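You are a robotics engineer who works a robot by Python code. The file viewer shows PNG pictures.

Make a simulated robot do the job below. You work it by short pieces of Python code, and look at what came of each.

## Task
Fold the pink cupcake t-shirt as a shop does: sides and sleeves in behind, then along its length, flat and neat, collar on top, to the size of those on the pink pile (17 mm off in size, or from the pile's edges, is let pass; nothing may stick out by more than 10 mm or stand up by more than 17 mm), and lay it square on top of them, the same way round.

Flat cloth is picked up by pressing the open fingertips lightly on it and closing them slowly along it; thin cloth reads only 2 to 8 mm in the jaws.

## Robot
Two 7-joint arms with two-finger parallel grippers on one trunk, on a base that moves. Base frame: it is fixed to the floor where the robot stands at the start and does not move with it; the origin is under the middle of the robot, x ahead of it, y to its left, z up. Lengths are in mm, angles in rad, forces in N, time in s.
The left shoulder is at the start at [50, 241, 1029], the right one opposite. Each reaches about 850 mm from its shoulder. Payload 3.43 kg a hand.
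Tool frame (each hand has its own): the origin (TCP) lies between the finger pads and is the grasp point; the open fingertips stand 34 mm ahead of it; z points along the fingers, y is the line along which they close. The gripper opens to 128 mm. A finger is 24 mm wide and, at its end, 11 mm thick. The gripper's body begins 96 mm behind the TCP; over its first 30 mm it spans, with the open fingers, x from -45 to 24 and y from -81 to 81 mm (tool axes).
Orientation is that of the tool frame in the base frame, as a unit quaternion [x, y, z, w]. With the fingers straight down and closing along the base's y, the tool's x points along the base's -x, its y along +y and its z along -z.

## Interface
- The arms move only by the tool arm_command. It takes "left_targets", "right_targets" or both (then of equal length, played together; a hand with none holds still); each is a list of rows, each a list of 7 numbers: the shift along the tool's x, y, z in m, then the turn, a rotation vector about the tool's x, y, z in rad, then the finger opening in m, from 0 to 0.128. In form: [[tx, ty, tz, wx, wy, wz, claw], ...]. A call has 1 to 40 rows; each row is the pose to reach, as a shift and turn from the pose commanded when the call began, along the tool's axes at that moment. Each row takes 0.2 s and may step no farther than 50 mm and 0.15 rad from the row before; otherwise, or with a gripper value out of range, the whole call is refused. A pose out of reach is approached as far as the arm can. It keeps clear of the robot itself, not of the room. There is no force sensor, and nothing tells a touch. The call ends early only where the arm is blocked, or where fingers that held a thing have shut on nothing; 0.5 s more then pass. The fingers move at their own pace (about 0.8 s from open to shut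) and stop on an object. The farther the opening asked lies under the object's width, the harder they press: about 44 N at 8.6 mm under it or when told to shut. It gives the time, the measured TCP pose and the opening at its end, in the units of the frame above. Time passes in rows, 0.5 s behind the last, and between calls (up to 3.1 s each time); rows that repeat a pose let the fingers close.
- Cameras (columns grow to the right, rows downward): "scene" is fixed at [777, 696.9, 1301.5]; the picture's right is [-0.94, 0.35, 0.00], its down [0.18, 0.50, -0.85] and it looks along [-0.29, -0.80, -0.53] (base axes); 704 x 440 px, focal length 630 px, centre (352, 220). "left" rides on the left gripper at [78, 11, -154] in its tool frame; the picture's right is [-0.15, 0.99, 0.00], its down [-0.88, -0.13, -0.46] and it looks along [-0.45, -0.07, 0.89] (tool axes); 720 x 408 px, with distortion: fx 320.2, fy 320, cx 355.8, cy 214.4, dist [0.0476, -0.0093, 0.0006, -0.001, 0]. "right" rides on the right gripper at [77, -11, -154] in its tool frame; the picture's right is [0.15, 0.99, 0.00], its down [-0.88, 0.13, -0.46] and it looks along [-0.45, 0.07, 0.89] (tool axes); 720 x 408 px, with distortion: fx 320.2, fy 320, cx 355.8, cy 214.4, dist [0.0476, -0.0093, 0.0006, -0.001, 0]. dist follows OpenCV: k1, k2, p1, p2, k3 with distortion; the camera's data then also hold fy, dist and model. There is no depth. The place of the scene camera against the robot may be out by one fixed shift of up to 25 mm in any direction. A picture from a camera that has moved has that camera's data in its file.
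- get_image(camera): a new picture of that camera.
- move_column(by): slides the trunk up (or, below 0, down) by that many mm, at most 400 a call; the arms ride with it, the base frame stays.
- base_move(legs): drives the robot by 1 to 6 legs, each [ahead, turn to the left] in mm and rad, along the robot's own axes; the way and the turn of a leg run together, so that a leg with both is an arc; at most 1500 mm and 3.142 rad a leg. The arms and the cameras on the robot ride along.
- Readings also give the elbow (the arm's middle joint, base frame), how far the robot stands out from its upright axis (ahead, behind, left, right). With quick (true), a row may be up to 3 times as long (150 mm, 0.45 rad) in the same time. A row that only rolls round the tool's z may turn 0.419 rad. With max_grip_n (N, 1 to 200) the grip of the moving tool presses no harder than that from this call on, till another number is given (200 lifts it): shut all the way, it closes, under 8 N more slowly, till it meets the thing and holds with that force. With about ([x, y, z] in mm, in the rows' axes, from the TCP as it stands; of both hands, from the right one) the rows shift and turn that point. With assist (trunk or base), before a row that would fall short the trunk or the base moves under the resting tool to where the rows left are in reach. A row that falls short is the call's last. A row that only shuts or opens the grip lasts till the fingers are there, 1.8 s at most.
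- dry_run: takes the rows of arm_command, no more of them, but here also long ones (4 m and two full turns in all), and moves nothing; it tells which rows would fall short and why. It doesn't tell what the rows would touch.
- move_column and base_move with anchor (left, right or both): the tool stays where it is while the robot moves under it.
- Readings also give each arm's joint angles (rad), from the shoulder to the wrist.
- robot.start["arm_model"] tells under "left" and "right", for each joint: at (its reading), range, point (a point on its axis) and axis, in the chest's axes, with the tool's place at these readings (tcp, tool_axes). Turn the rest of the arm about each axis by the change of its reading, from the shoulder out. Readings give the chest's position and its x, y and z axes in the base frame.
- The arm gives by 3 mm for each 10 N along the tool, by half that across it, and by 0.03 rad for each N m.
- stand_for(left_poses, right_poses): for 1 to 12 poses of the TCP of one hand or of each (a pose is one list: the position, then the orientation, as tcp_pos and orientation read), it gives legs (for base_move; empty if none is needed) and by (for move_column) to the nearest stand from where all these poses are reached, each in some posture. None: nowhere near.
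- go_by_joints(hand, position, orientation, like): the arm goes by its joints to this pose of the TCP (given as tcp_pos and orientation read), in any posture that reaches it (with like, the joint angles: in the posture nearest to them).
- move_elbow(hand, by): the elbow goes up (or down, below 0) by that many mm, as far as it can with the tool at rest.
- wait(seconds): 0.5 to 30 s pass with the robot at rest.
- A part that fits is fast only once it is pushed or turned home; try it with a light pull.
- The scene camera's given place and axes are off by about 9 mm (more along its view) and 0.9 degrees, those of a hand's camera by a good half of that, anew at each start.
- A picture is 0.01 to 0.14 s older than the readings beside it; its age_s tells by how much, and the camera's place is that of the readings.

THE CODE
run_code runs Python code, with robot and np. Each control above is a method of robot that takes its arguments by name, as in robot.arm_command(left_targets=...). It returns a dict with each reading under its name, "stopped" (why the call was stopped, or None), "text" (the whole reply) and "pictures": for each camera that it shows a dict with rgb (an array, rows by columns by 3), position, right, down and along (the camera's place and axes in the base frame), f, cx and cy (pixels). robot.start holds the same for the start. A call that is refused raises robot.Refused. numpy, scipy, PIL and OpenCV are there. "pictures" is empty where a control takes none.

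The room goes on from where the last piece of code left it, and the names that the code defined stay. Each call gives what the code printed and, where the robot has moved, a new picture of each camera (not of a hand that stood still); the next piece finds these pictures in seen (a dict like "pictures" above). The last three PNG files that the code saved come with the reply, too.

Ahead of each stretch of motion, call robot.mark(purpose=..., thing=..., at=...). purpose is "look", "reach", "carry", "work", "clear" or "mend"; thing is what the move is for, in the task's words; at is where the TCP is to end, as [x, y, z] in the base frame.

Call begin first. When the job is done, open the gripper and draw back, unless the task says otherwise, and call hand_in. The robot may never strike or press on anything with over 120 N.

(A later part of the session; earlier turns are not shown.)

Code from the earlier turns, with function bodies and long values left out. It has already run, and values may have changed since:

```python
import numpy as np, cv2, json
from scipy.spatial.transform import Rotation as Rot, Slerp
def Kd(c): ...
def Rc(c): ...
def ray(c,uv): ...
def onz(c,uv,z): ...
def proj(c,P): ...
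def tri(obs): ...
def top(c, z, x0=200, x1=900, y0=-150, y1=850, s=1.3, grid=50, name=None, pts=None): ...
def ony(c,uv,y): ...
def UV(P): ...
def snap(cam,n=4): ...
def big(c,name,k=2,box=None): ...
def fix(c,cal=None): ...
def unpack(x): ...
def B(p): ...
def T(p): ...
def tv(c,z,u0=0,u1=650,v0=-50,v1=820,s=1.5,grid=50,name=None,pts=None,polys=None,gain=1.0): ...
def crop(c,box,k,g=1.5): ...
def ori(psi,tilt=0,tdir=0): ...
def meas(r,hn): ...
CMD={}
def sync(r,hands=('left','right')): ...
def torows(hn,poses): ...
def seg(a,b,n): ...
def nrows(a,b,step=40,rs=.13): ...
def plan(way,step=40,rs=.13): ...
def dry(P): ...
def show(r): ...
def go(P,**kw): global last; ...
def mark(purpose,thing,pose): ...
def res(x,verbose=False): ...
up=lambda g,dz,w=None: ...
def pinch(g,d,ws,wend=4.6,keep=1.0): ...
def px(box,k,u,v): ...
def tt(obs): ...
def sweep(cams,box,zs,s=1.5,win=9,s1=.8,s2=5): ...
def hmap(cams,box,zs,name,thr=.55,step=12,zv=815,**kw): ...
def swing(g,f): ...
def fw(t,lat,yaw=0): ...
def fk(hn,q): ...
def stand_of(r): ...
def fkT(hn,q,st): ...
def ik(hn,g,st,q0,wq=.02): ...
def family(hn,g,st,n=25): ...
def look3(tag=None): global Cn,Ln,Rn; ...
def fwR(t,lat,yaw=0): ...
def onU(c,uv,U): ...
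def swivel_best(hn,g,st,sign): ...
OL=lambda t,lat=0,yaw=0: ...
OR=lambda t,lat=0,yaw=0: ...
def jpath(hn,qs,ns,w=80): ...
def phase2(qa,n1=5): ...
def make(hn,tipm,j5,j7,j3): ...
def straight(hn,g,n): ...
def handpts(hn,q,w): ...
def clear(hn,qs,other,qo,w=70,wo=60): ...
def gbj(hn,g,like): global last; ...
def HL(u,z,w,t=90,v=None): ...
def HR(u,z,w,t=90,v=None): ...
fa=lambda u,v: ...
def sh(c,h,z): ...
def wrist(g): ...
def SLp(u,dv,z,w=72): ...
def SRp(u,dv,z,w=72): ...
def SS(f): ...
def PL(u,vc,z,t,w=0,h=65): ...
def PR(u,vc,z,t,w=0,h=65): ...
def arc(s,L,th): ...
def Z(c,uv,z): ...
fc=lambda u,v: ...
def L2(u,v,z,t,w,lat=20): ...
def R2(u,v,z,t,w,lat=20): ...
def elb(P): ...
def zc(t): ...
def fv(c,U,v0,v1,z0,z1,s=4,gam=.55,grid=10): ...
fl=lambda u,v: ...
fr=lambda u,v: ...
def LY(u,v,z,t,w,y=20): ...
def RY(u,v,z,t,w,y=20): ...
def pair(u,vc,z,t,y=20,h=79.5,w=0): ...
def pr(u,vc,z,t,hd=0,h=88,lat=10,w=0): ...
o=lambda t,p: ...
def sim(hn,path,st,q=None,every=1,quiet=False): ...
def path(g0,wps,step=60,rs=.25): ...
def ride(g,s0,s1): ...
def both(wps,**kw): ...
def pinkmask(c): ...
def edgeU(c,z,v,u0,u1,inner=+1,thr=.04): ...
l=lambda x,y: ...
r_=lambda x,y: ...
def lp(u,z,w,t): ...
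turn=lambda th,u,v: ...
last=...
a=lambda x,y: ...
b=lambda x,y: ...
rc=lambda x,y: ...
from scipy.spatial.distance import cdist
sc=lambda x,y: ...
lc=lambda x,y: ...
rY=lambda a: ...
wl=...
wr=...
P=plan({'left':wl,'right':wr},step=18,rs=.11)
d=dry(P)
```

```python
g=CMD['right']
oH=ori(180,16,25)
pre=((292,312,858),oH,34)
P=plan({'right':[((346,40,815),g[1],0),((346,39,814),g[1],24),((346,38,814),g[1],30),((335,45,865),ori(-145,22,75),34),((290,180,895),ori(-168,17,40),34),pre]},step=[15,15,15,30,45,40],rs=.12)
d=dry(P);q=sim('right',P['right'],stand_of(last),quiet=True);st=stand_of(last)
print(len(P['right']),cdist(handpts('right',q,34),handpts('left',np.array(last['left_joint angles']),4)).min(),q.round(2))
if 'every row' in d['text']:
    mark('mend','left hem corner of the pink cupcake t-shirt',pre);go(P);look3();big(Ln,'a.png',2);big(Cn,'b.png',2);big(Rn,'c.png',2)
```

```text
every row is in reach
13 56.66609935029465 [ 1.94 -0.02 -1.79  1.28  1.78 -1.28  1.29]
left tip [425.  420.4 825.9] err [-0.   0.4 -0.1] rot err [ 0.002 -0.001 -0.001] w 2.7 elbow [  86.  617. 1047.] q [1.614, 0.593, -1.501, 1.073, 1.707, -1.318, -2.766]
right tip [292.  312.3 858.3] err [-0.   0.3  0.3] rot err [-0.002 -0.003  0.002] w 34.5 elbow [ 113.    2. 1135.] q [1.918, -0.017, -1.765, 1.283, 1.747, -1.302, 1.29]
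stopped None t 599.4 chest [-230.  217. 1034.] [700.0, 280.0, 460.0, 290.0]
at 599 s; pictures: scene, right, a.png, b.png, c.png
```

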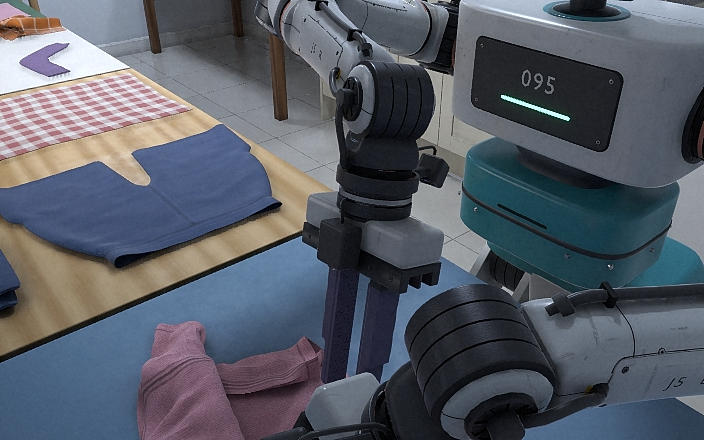

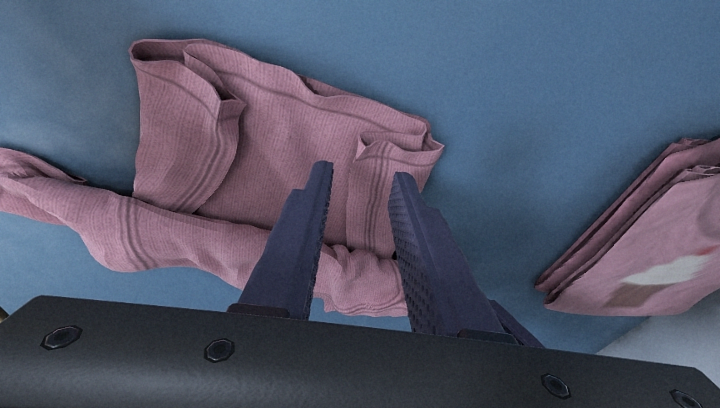

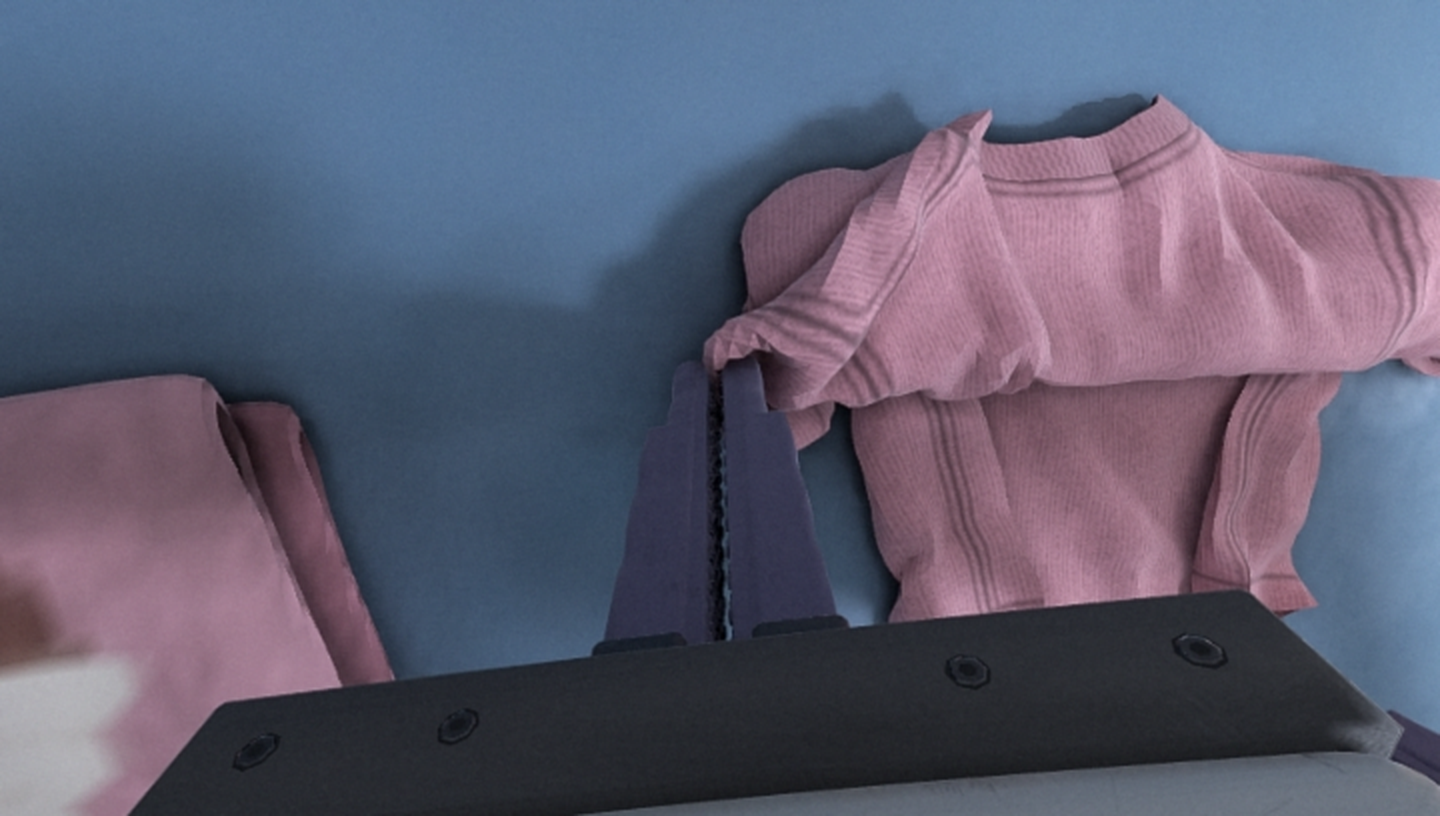

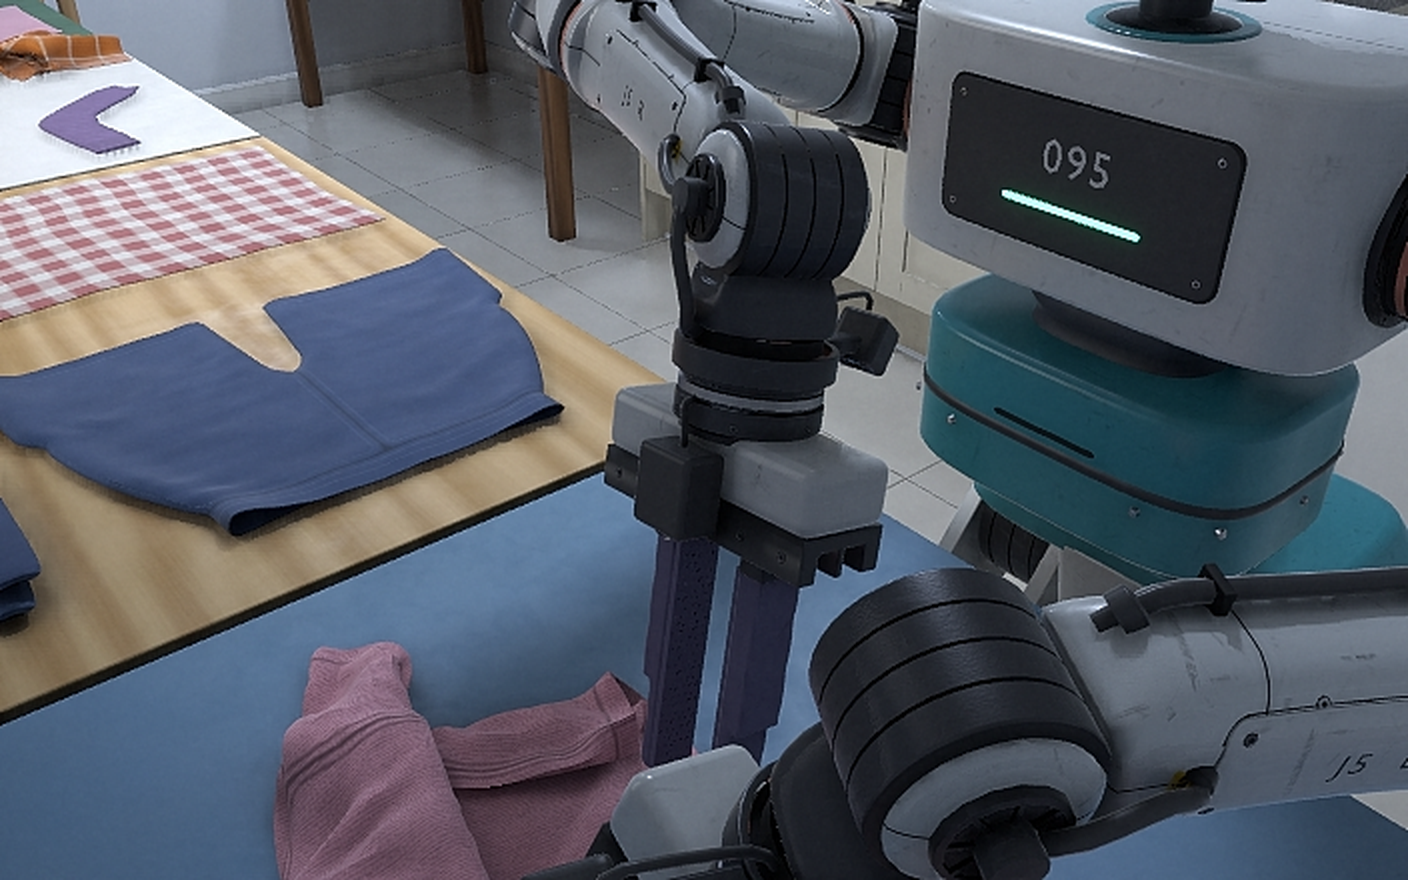

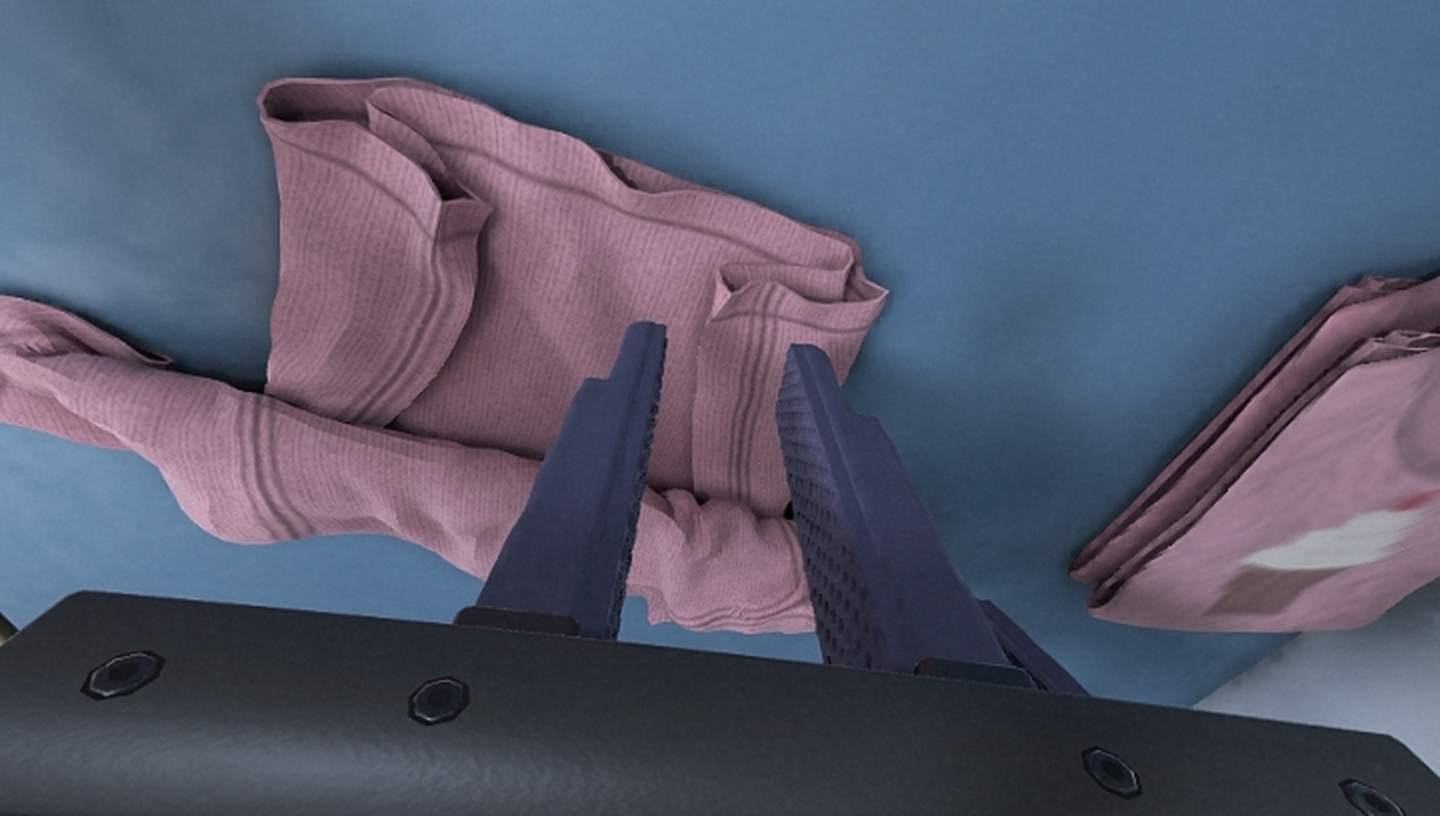

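```python
print(tt([(Ln,(521,302)),(Rn,(356,160))]),tt([(Ln,(497,304)),(Rn,(381,156))]))
print(tt([(Ln,(624,289)),(Rn,(218,120))]))
tv(Rn,814,230,420,150,400,s=4,grid=20,name='a.png');hmap([Ln,Rn],(270,400,180,380),np.arange(802,835,1.),'b.png',zv=812)
```

```text
(array([302.5, 313.4, 815.5]), [[-0.3, 0.2], [-0.4, 0.2]]) (array([302.8, 331.2, 808.2]), [[-1.6, 1.6], [-2.3, 1.1]])
(array([282.1, 223.7, 820.2]), [[-2.6, 1.2], [-2.9, 1.9]])
at 599 s; pictures: a.png, b.png
```

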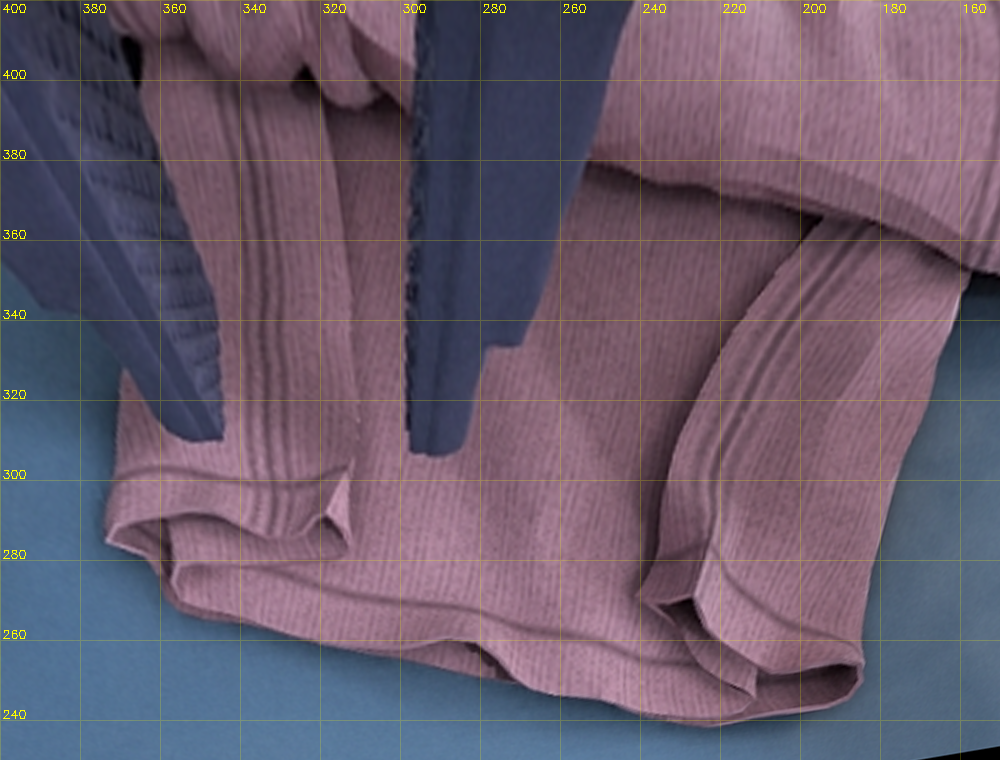

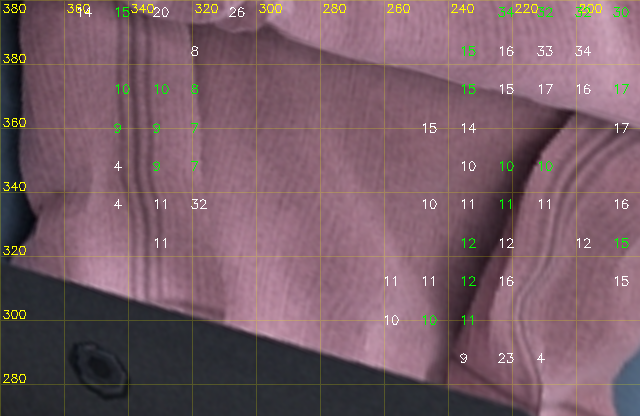

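```python
oH=ori(180,12,25)
g=((301,325,806.4),oH,34)
ws=pinch(g,(0,-1,0),[28,22,16,10,0,0],keep=0.8)
ws=[up(w_,dz) for w_,dz in zip(ws,[0,0.1,0.3,0.6,1,1])]
P=plan({'right':[((298,322,825),oH,34),g]},step=[30,10])
mark('mend','left hem corner of the pink cupcake t-shirt',ws[-1]);go({'right':P['right']+ws})
g=CMD['right']
go(plan({'right':[((292,318,830),oH,0),((278,325,852),oH,0)]},step=14))
look3();big(Ln,'a.png',2);big(Cn,'b.png',2);big(Rn,'c.png',2)
```

```text
left tip [425.  420.4 826. ] err [-0.   0.4 -0. ] rot err [ 0.002 -0.001 -0.001] w 2.7 elbow [  86.  617. 1047.] q [1.614, 0.593, -1.501, 1.073, 1.707, -1.318, -2.766]
right tip [301.4 313.6 808.3] err [0.4 0.3 0.9] rot err [ 0.    -0.002  0.001] w 3.1 elbow [ 120.   21. 1105.] q [1.819, -0.079, -1.812, 1.154, 1.756, -1.29, 1.213]
stopped None t 601.6 chest [-230.  217. 1034.] [700.0, 280.0, 460.0, 300.0]
left tip [425.  420.3 826. ] err [-0.   0.3 -0. ] rot err [ 0.002 -0.001 -0.001] w 2.7 elbow [  86.  617. 1047.] q [1.614, 0.593, -1.501, 1.073, 1.709, -1.318, -2.766]
right tip [277.8 325.1 852.8] err [-0.2  0.1  0.8] rot err [-0.002 -0.002  0.001] w 3.1 elbow [ 111.   24. 1132.] q [1.911, -0.089, -1.768, 1.196, 1.813, -1.351, 1.26]
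stopped None t 602.8 chest [-230.  217. 1033.] [700.0, 280.0, 460.0, 300.0]
at 603 s; pictures: scene, right, a.png, b.png, c.png
```

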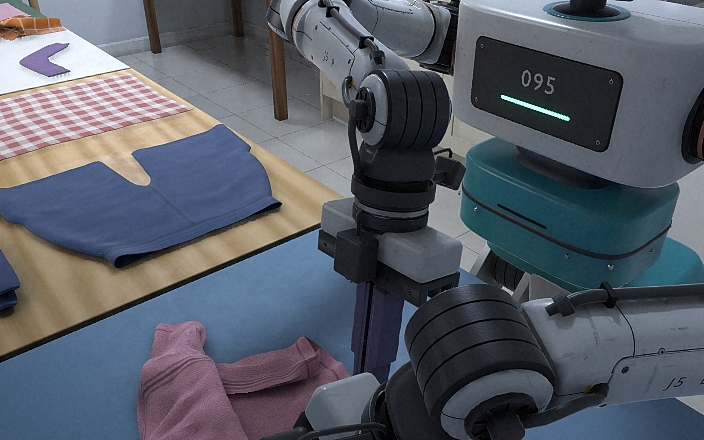

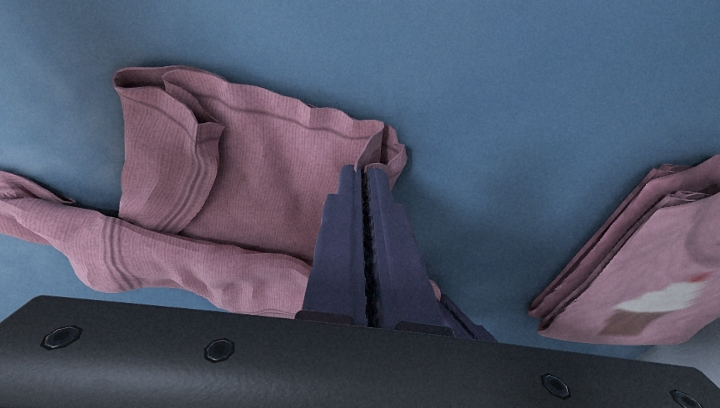

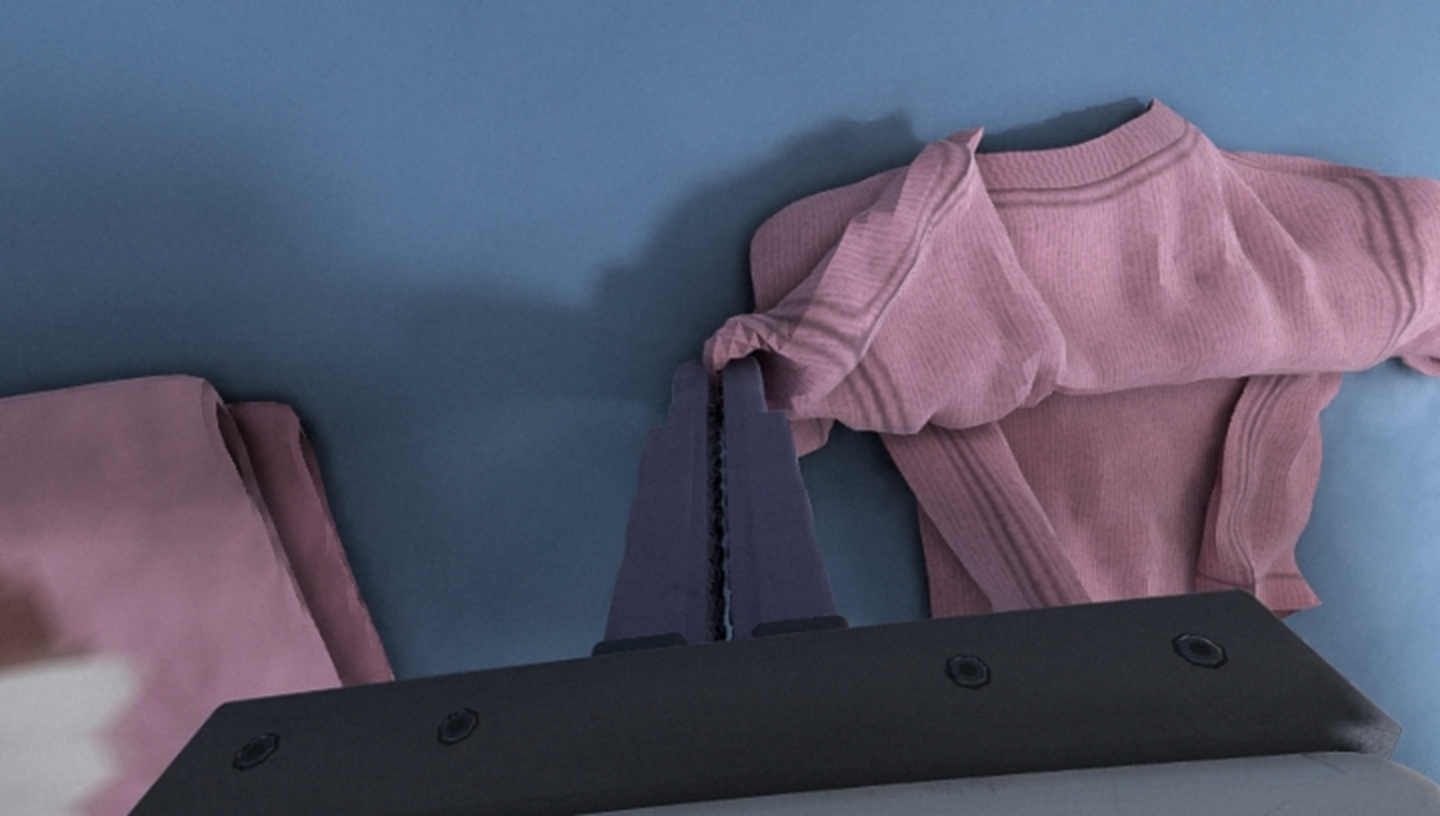

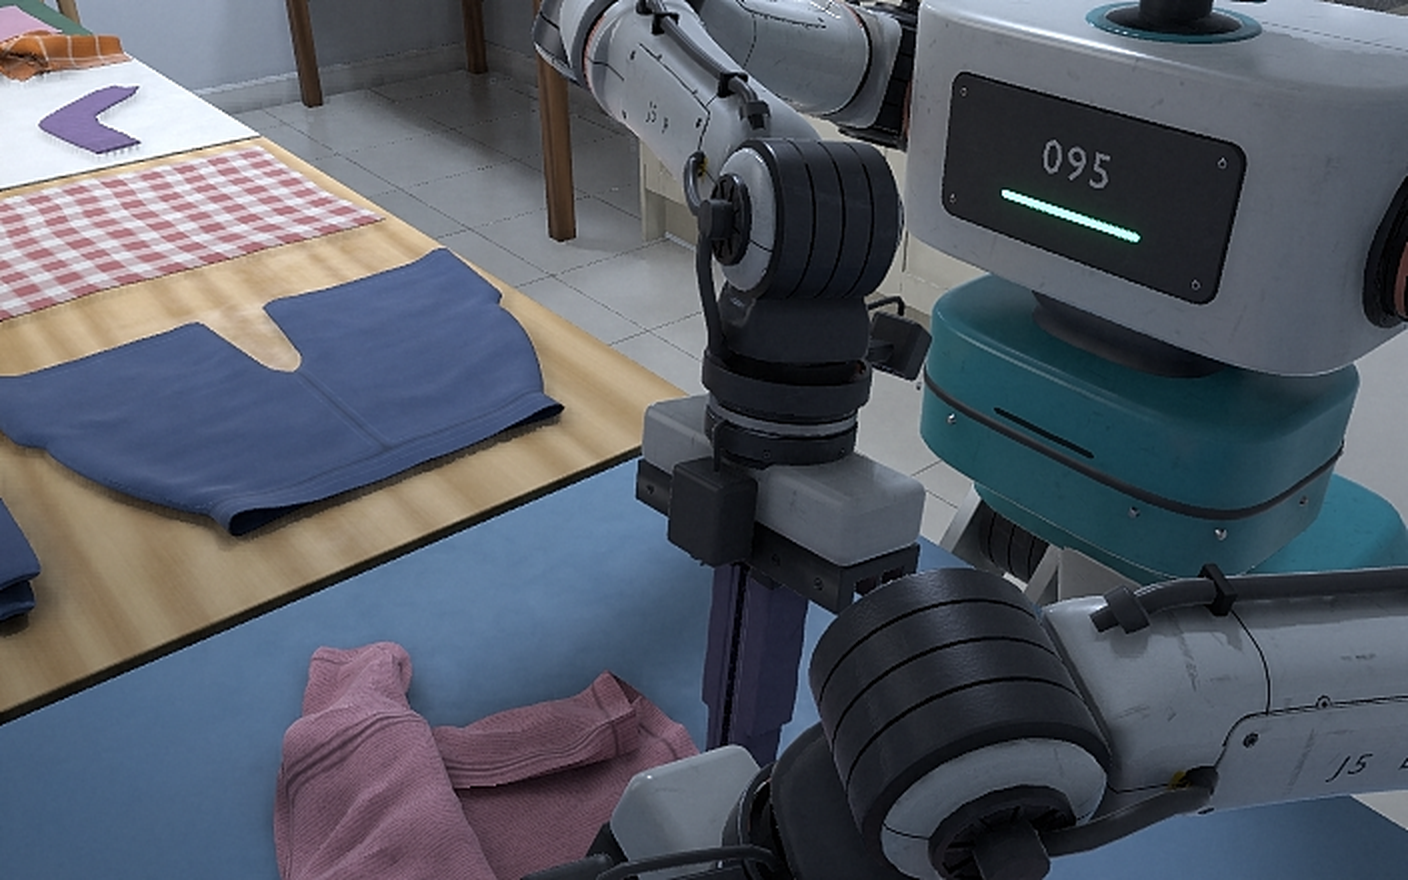

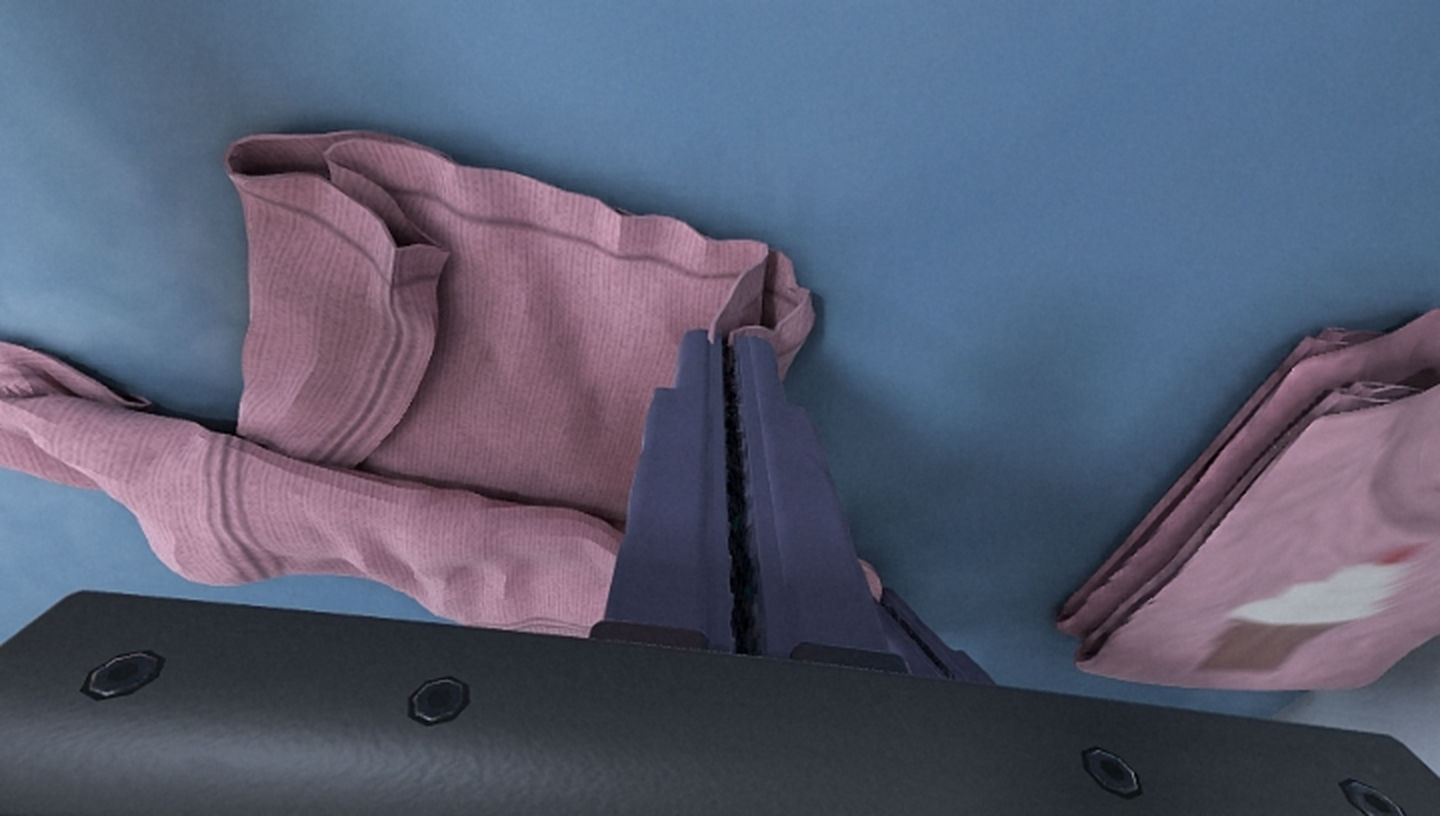

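```python
oL0=CMD['left'][1]
wl=[((430,422,865),oL0,0),((430,424,885),oL0,0),((425,424,880),oL0,0)]
wr=[((235,350,875),ori(180,10,35),0),((160,385,880),ori(180,8,60),0),((92,402,862),ori(180,8,100),0)]
P=plan({'left':wl,'right':wr},step=18,rs=.11)
d=dry(P);q=sim('right',P['right'],stand_of(last),quiet=True);print(len(P['left']),q.round(2))
if 'every row' in d['text']:
    mark('mend','pink cupcake t-shirt',wr[-1]);go(P);look3();big(Ln,'a.png',2);big(Cn,'b.png',2);big(Rn,'c.png',2)
```

```text
every row is in reach
12 [ 1.96 -0.22 -1.63  1.43  1.99 -1.35  1.62]
left tip [424.5 424.7 879.9] err [-0.5  0.7 -0.1] rot err [ 0.     0.004 -0.   ] w 2.7 elbow [  86.  611. 1073.] q [1.712, 0.574, -1.496, 1.019, 1.752, -1.414, -2.78]
right tip [ 92.9 401.9 862.1] err [ 0.9 -0.1  0.1] rot err [-0.002 -0.003  0.006] w 3.1 elbow [  97.   65. 1145.] q [1.957, -0.222, -1.621, 1.424, 1.979, -1.36, 1.62]
stopped None t 605.9 chest [-230.  217. 1033.] [700.0, 280.0, 450.0, 300.0]
at 606 s; pictures: scene, right, left, a.png, b.png, c.png
```

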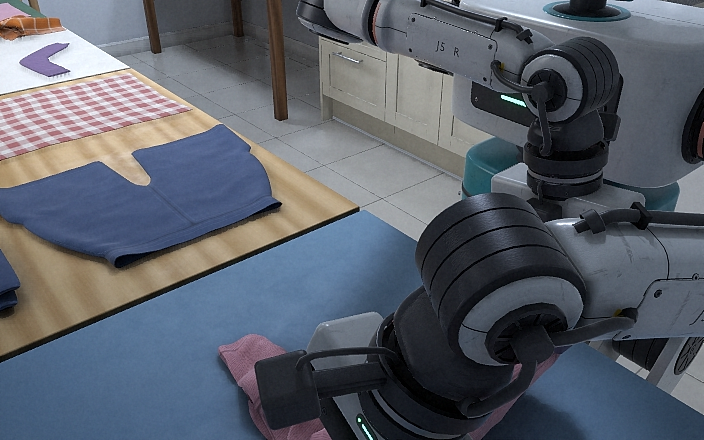

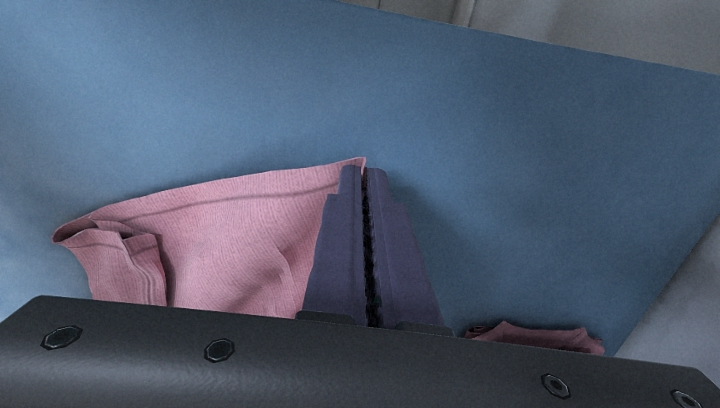

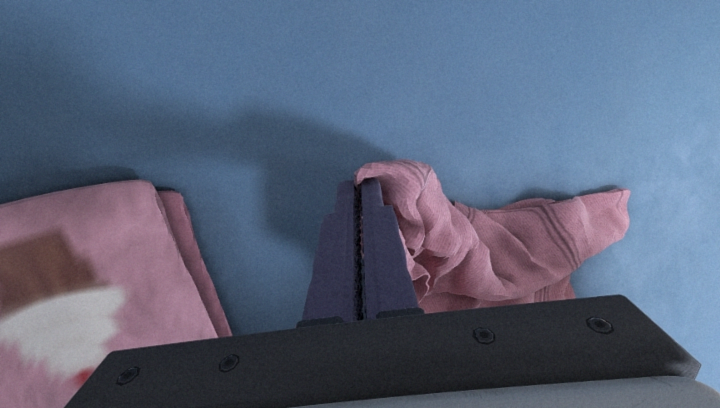

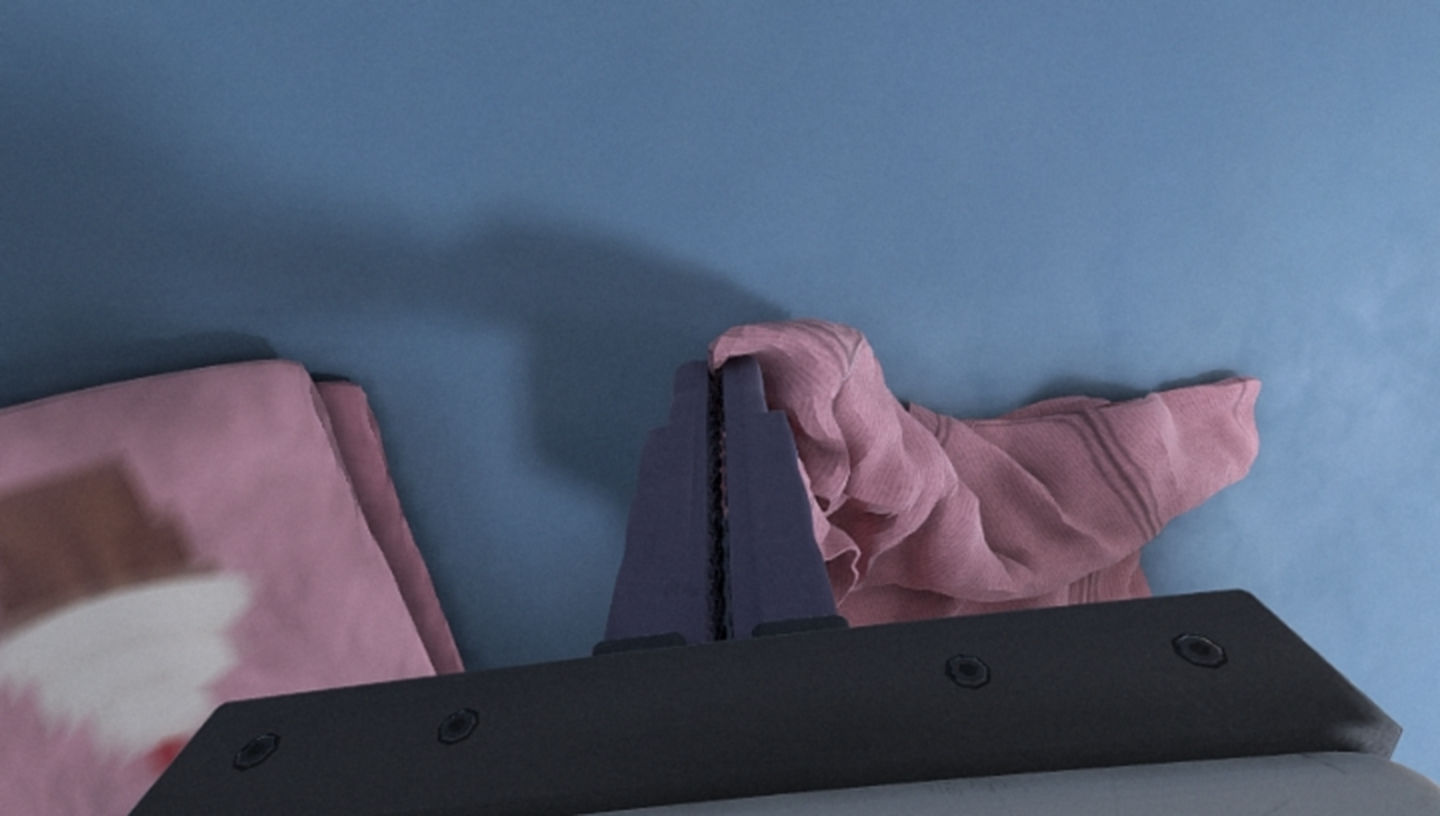

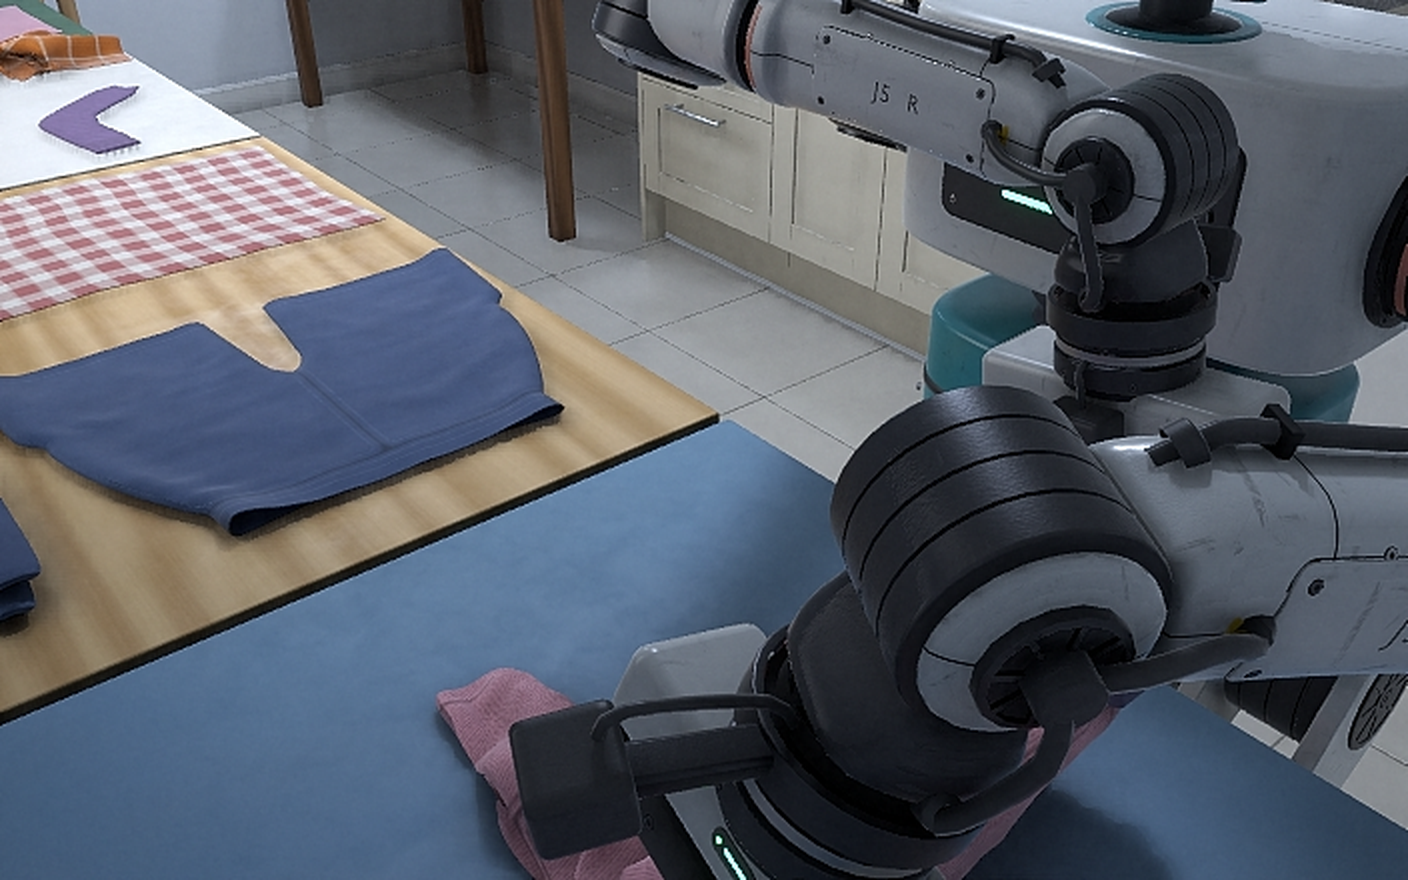

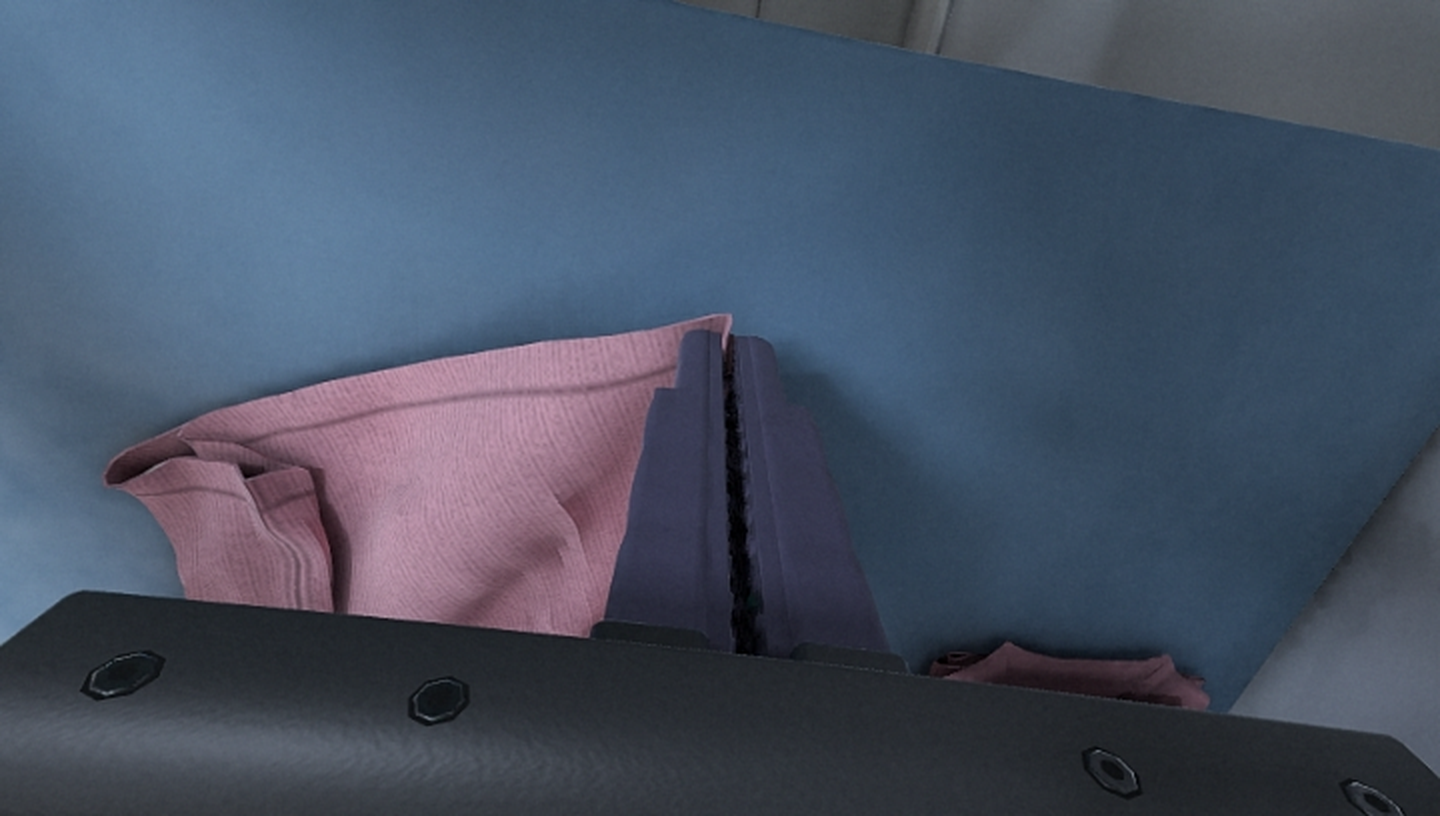

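```python
print(T(onz(fix(Rn),np.array([128,245]),815)).round(),T(onz(fix(Rn),np.array([155,237]),815)).round())
gR_=CMD['right'];oL0=CMD['left'][1]
oHr=ori(180,20,90)
wl=[((425,428,835),oL0,0),((425,428,828),oL0,30),((425,428,828),oL0,36),((405,432,900),ori(10,18,-55),36),((300,440,930),ori(45,14,-60),34),((190,435,915),ori(80,12,-60),34)]
wr=[((90,408,822),ori(180,12,90),0),((90,412,811),ori(180,14,90),22),((90,416,811),ori(180,14,90),34),((92,405,865),ori(190,12,80),34),((120,330,885),ori(205,12,60),34),((160,255,880),ori(215,12,50),34)]
P=plan({'left':wl,'right':wr},step=[18,15,15,35,40,40],rs=.13)
d=dry(P);print(len(P['left']));elb(P)
if 'every row' in d['text']:
    mark('mend','hem corners of the pink cupcake t-shirt',wl[-1]);go(P);look3();big(Ln,'a.png',2);big(Cn,'b.png',2);big(Rn,'c.png',2)
```

```text
[[173. 248. 815.]] [[165. 266. 815.]]
every row is in reach
18
[(614, 550), (617, 548), (619, 546), (620, 545), (620, 545), (617, 547), (614, 550), (608, 554), (624, 538), (637, 522), (649, 507), (659, 492), (668, 478), (679, 456), (689, 435), (698, 415), (706, 394), (713, 374)]
left tip [189.6 435.3 915.5] err [-0.4  0.3  0.5] rot err [0.002 0.003 0.005] w 35.7 elbow [ -17.  713. 1103.] q [1.963, 1.018, -1.56, 1.957, 1.913, -1.602, -0.766]
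right tip [160.1 255.  880.5] err [ 0.1 -0.   0.5] rot err [-0.001  0.001  0.001] w 34.0 elbow [ 101.  -88. 1151.] q [1.97, 0.274, -1.623, 1.847, 1.82, -1.363, 0.963]
stopped None t 610.3 chest [-230.  217. 1034.] [480.0, 280.0, 560.0, 360.0]
at 610 s; pictures: scene, right, left, a.png, b.png, c.png
```

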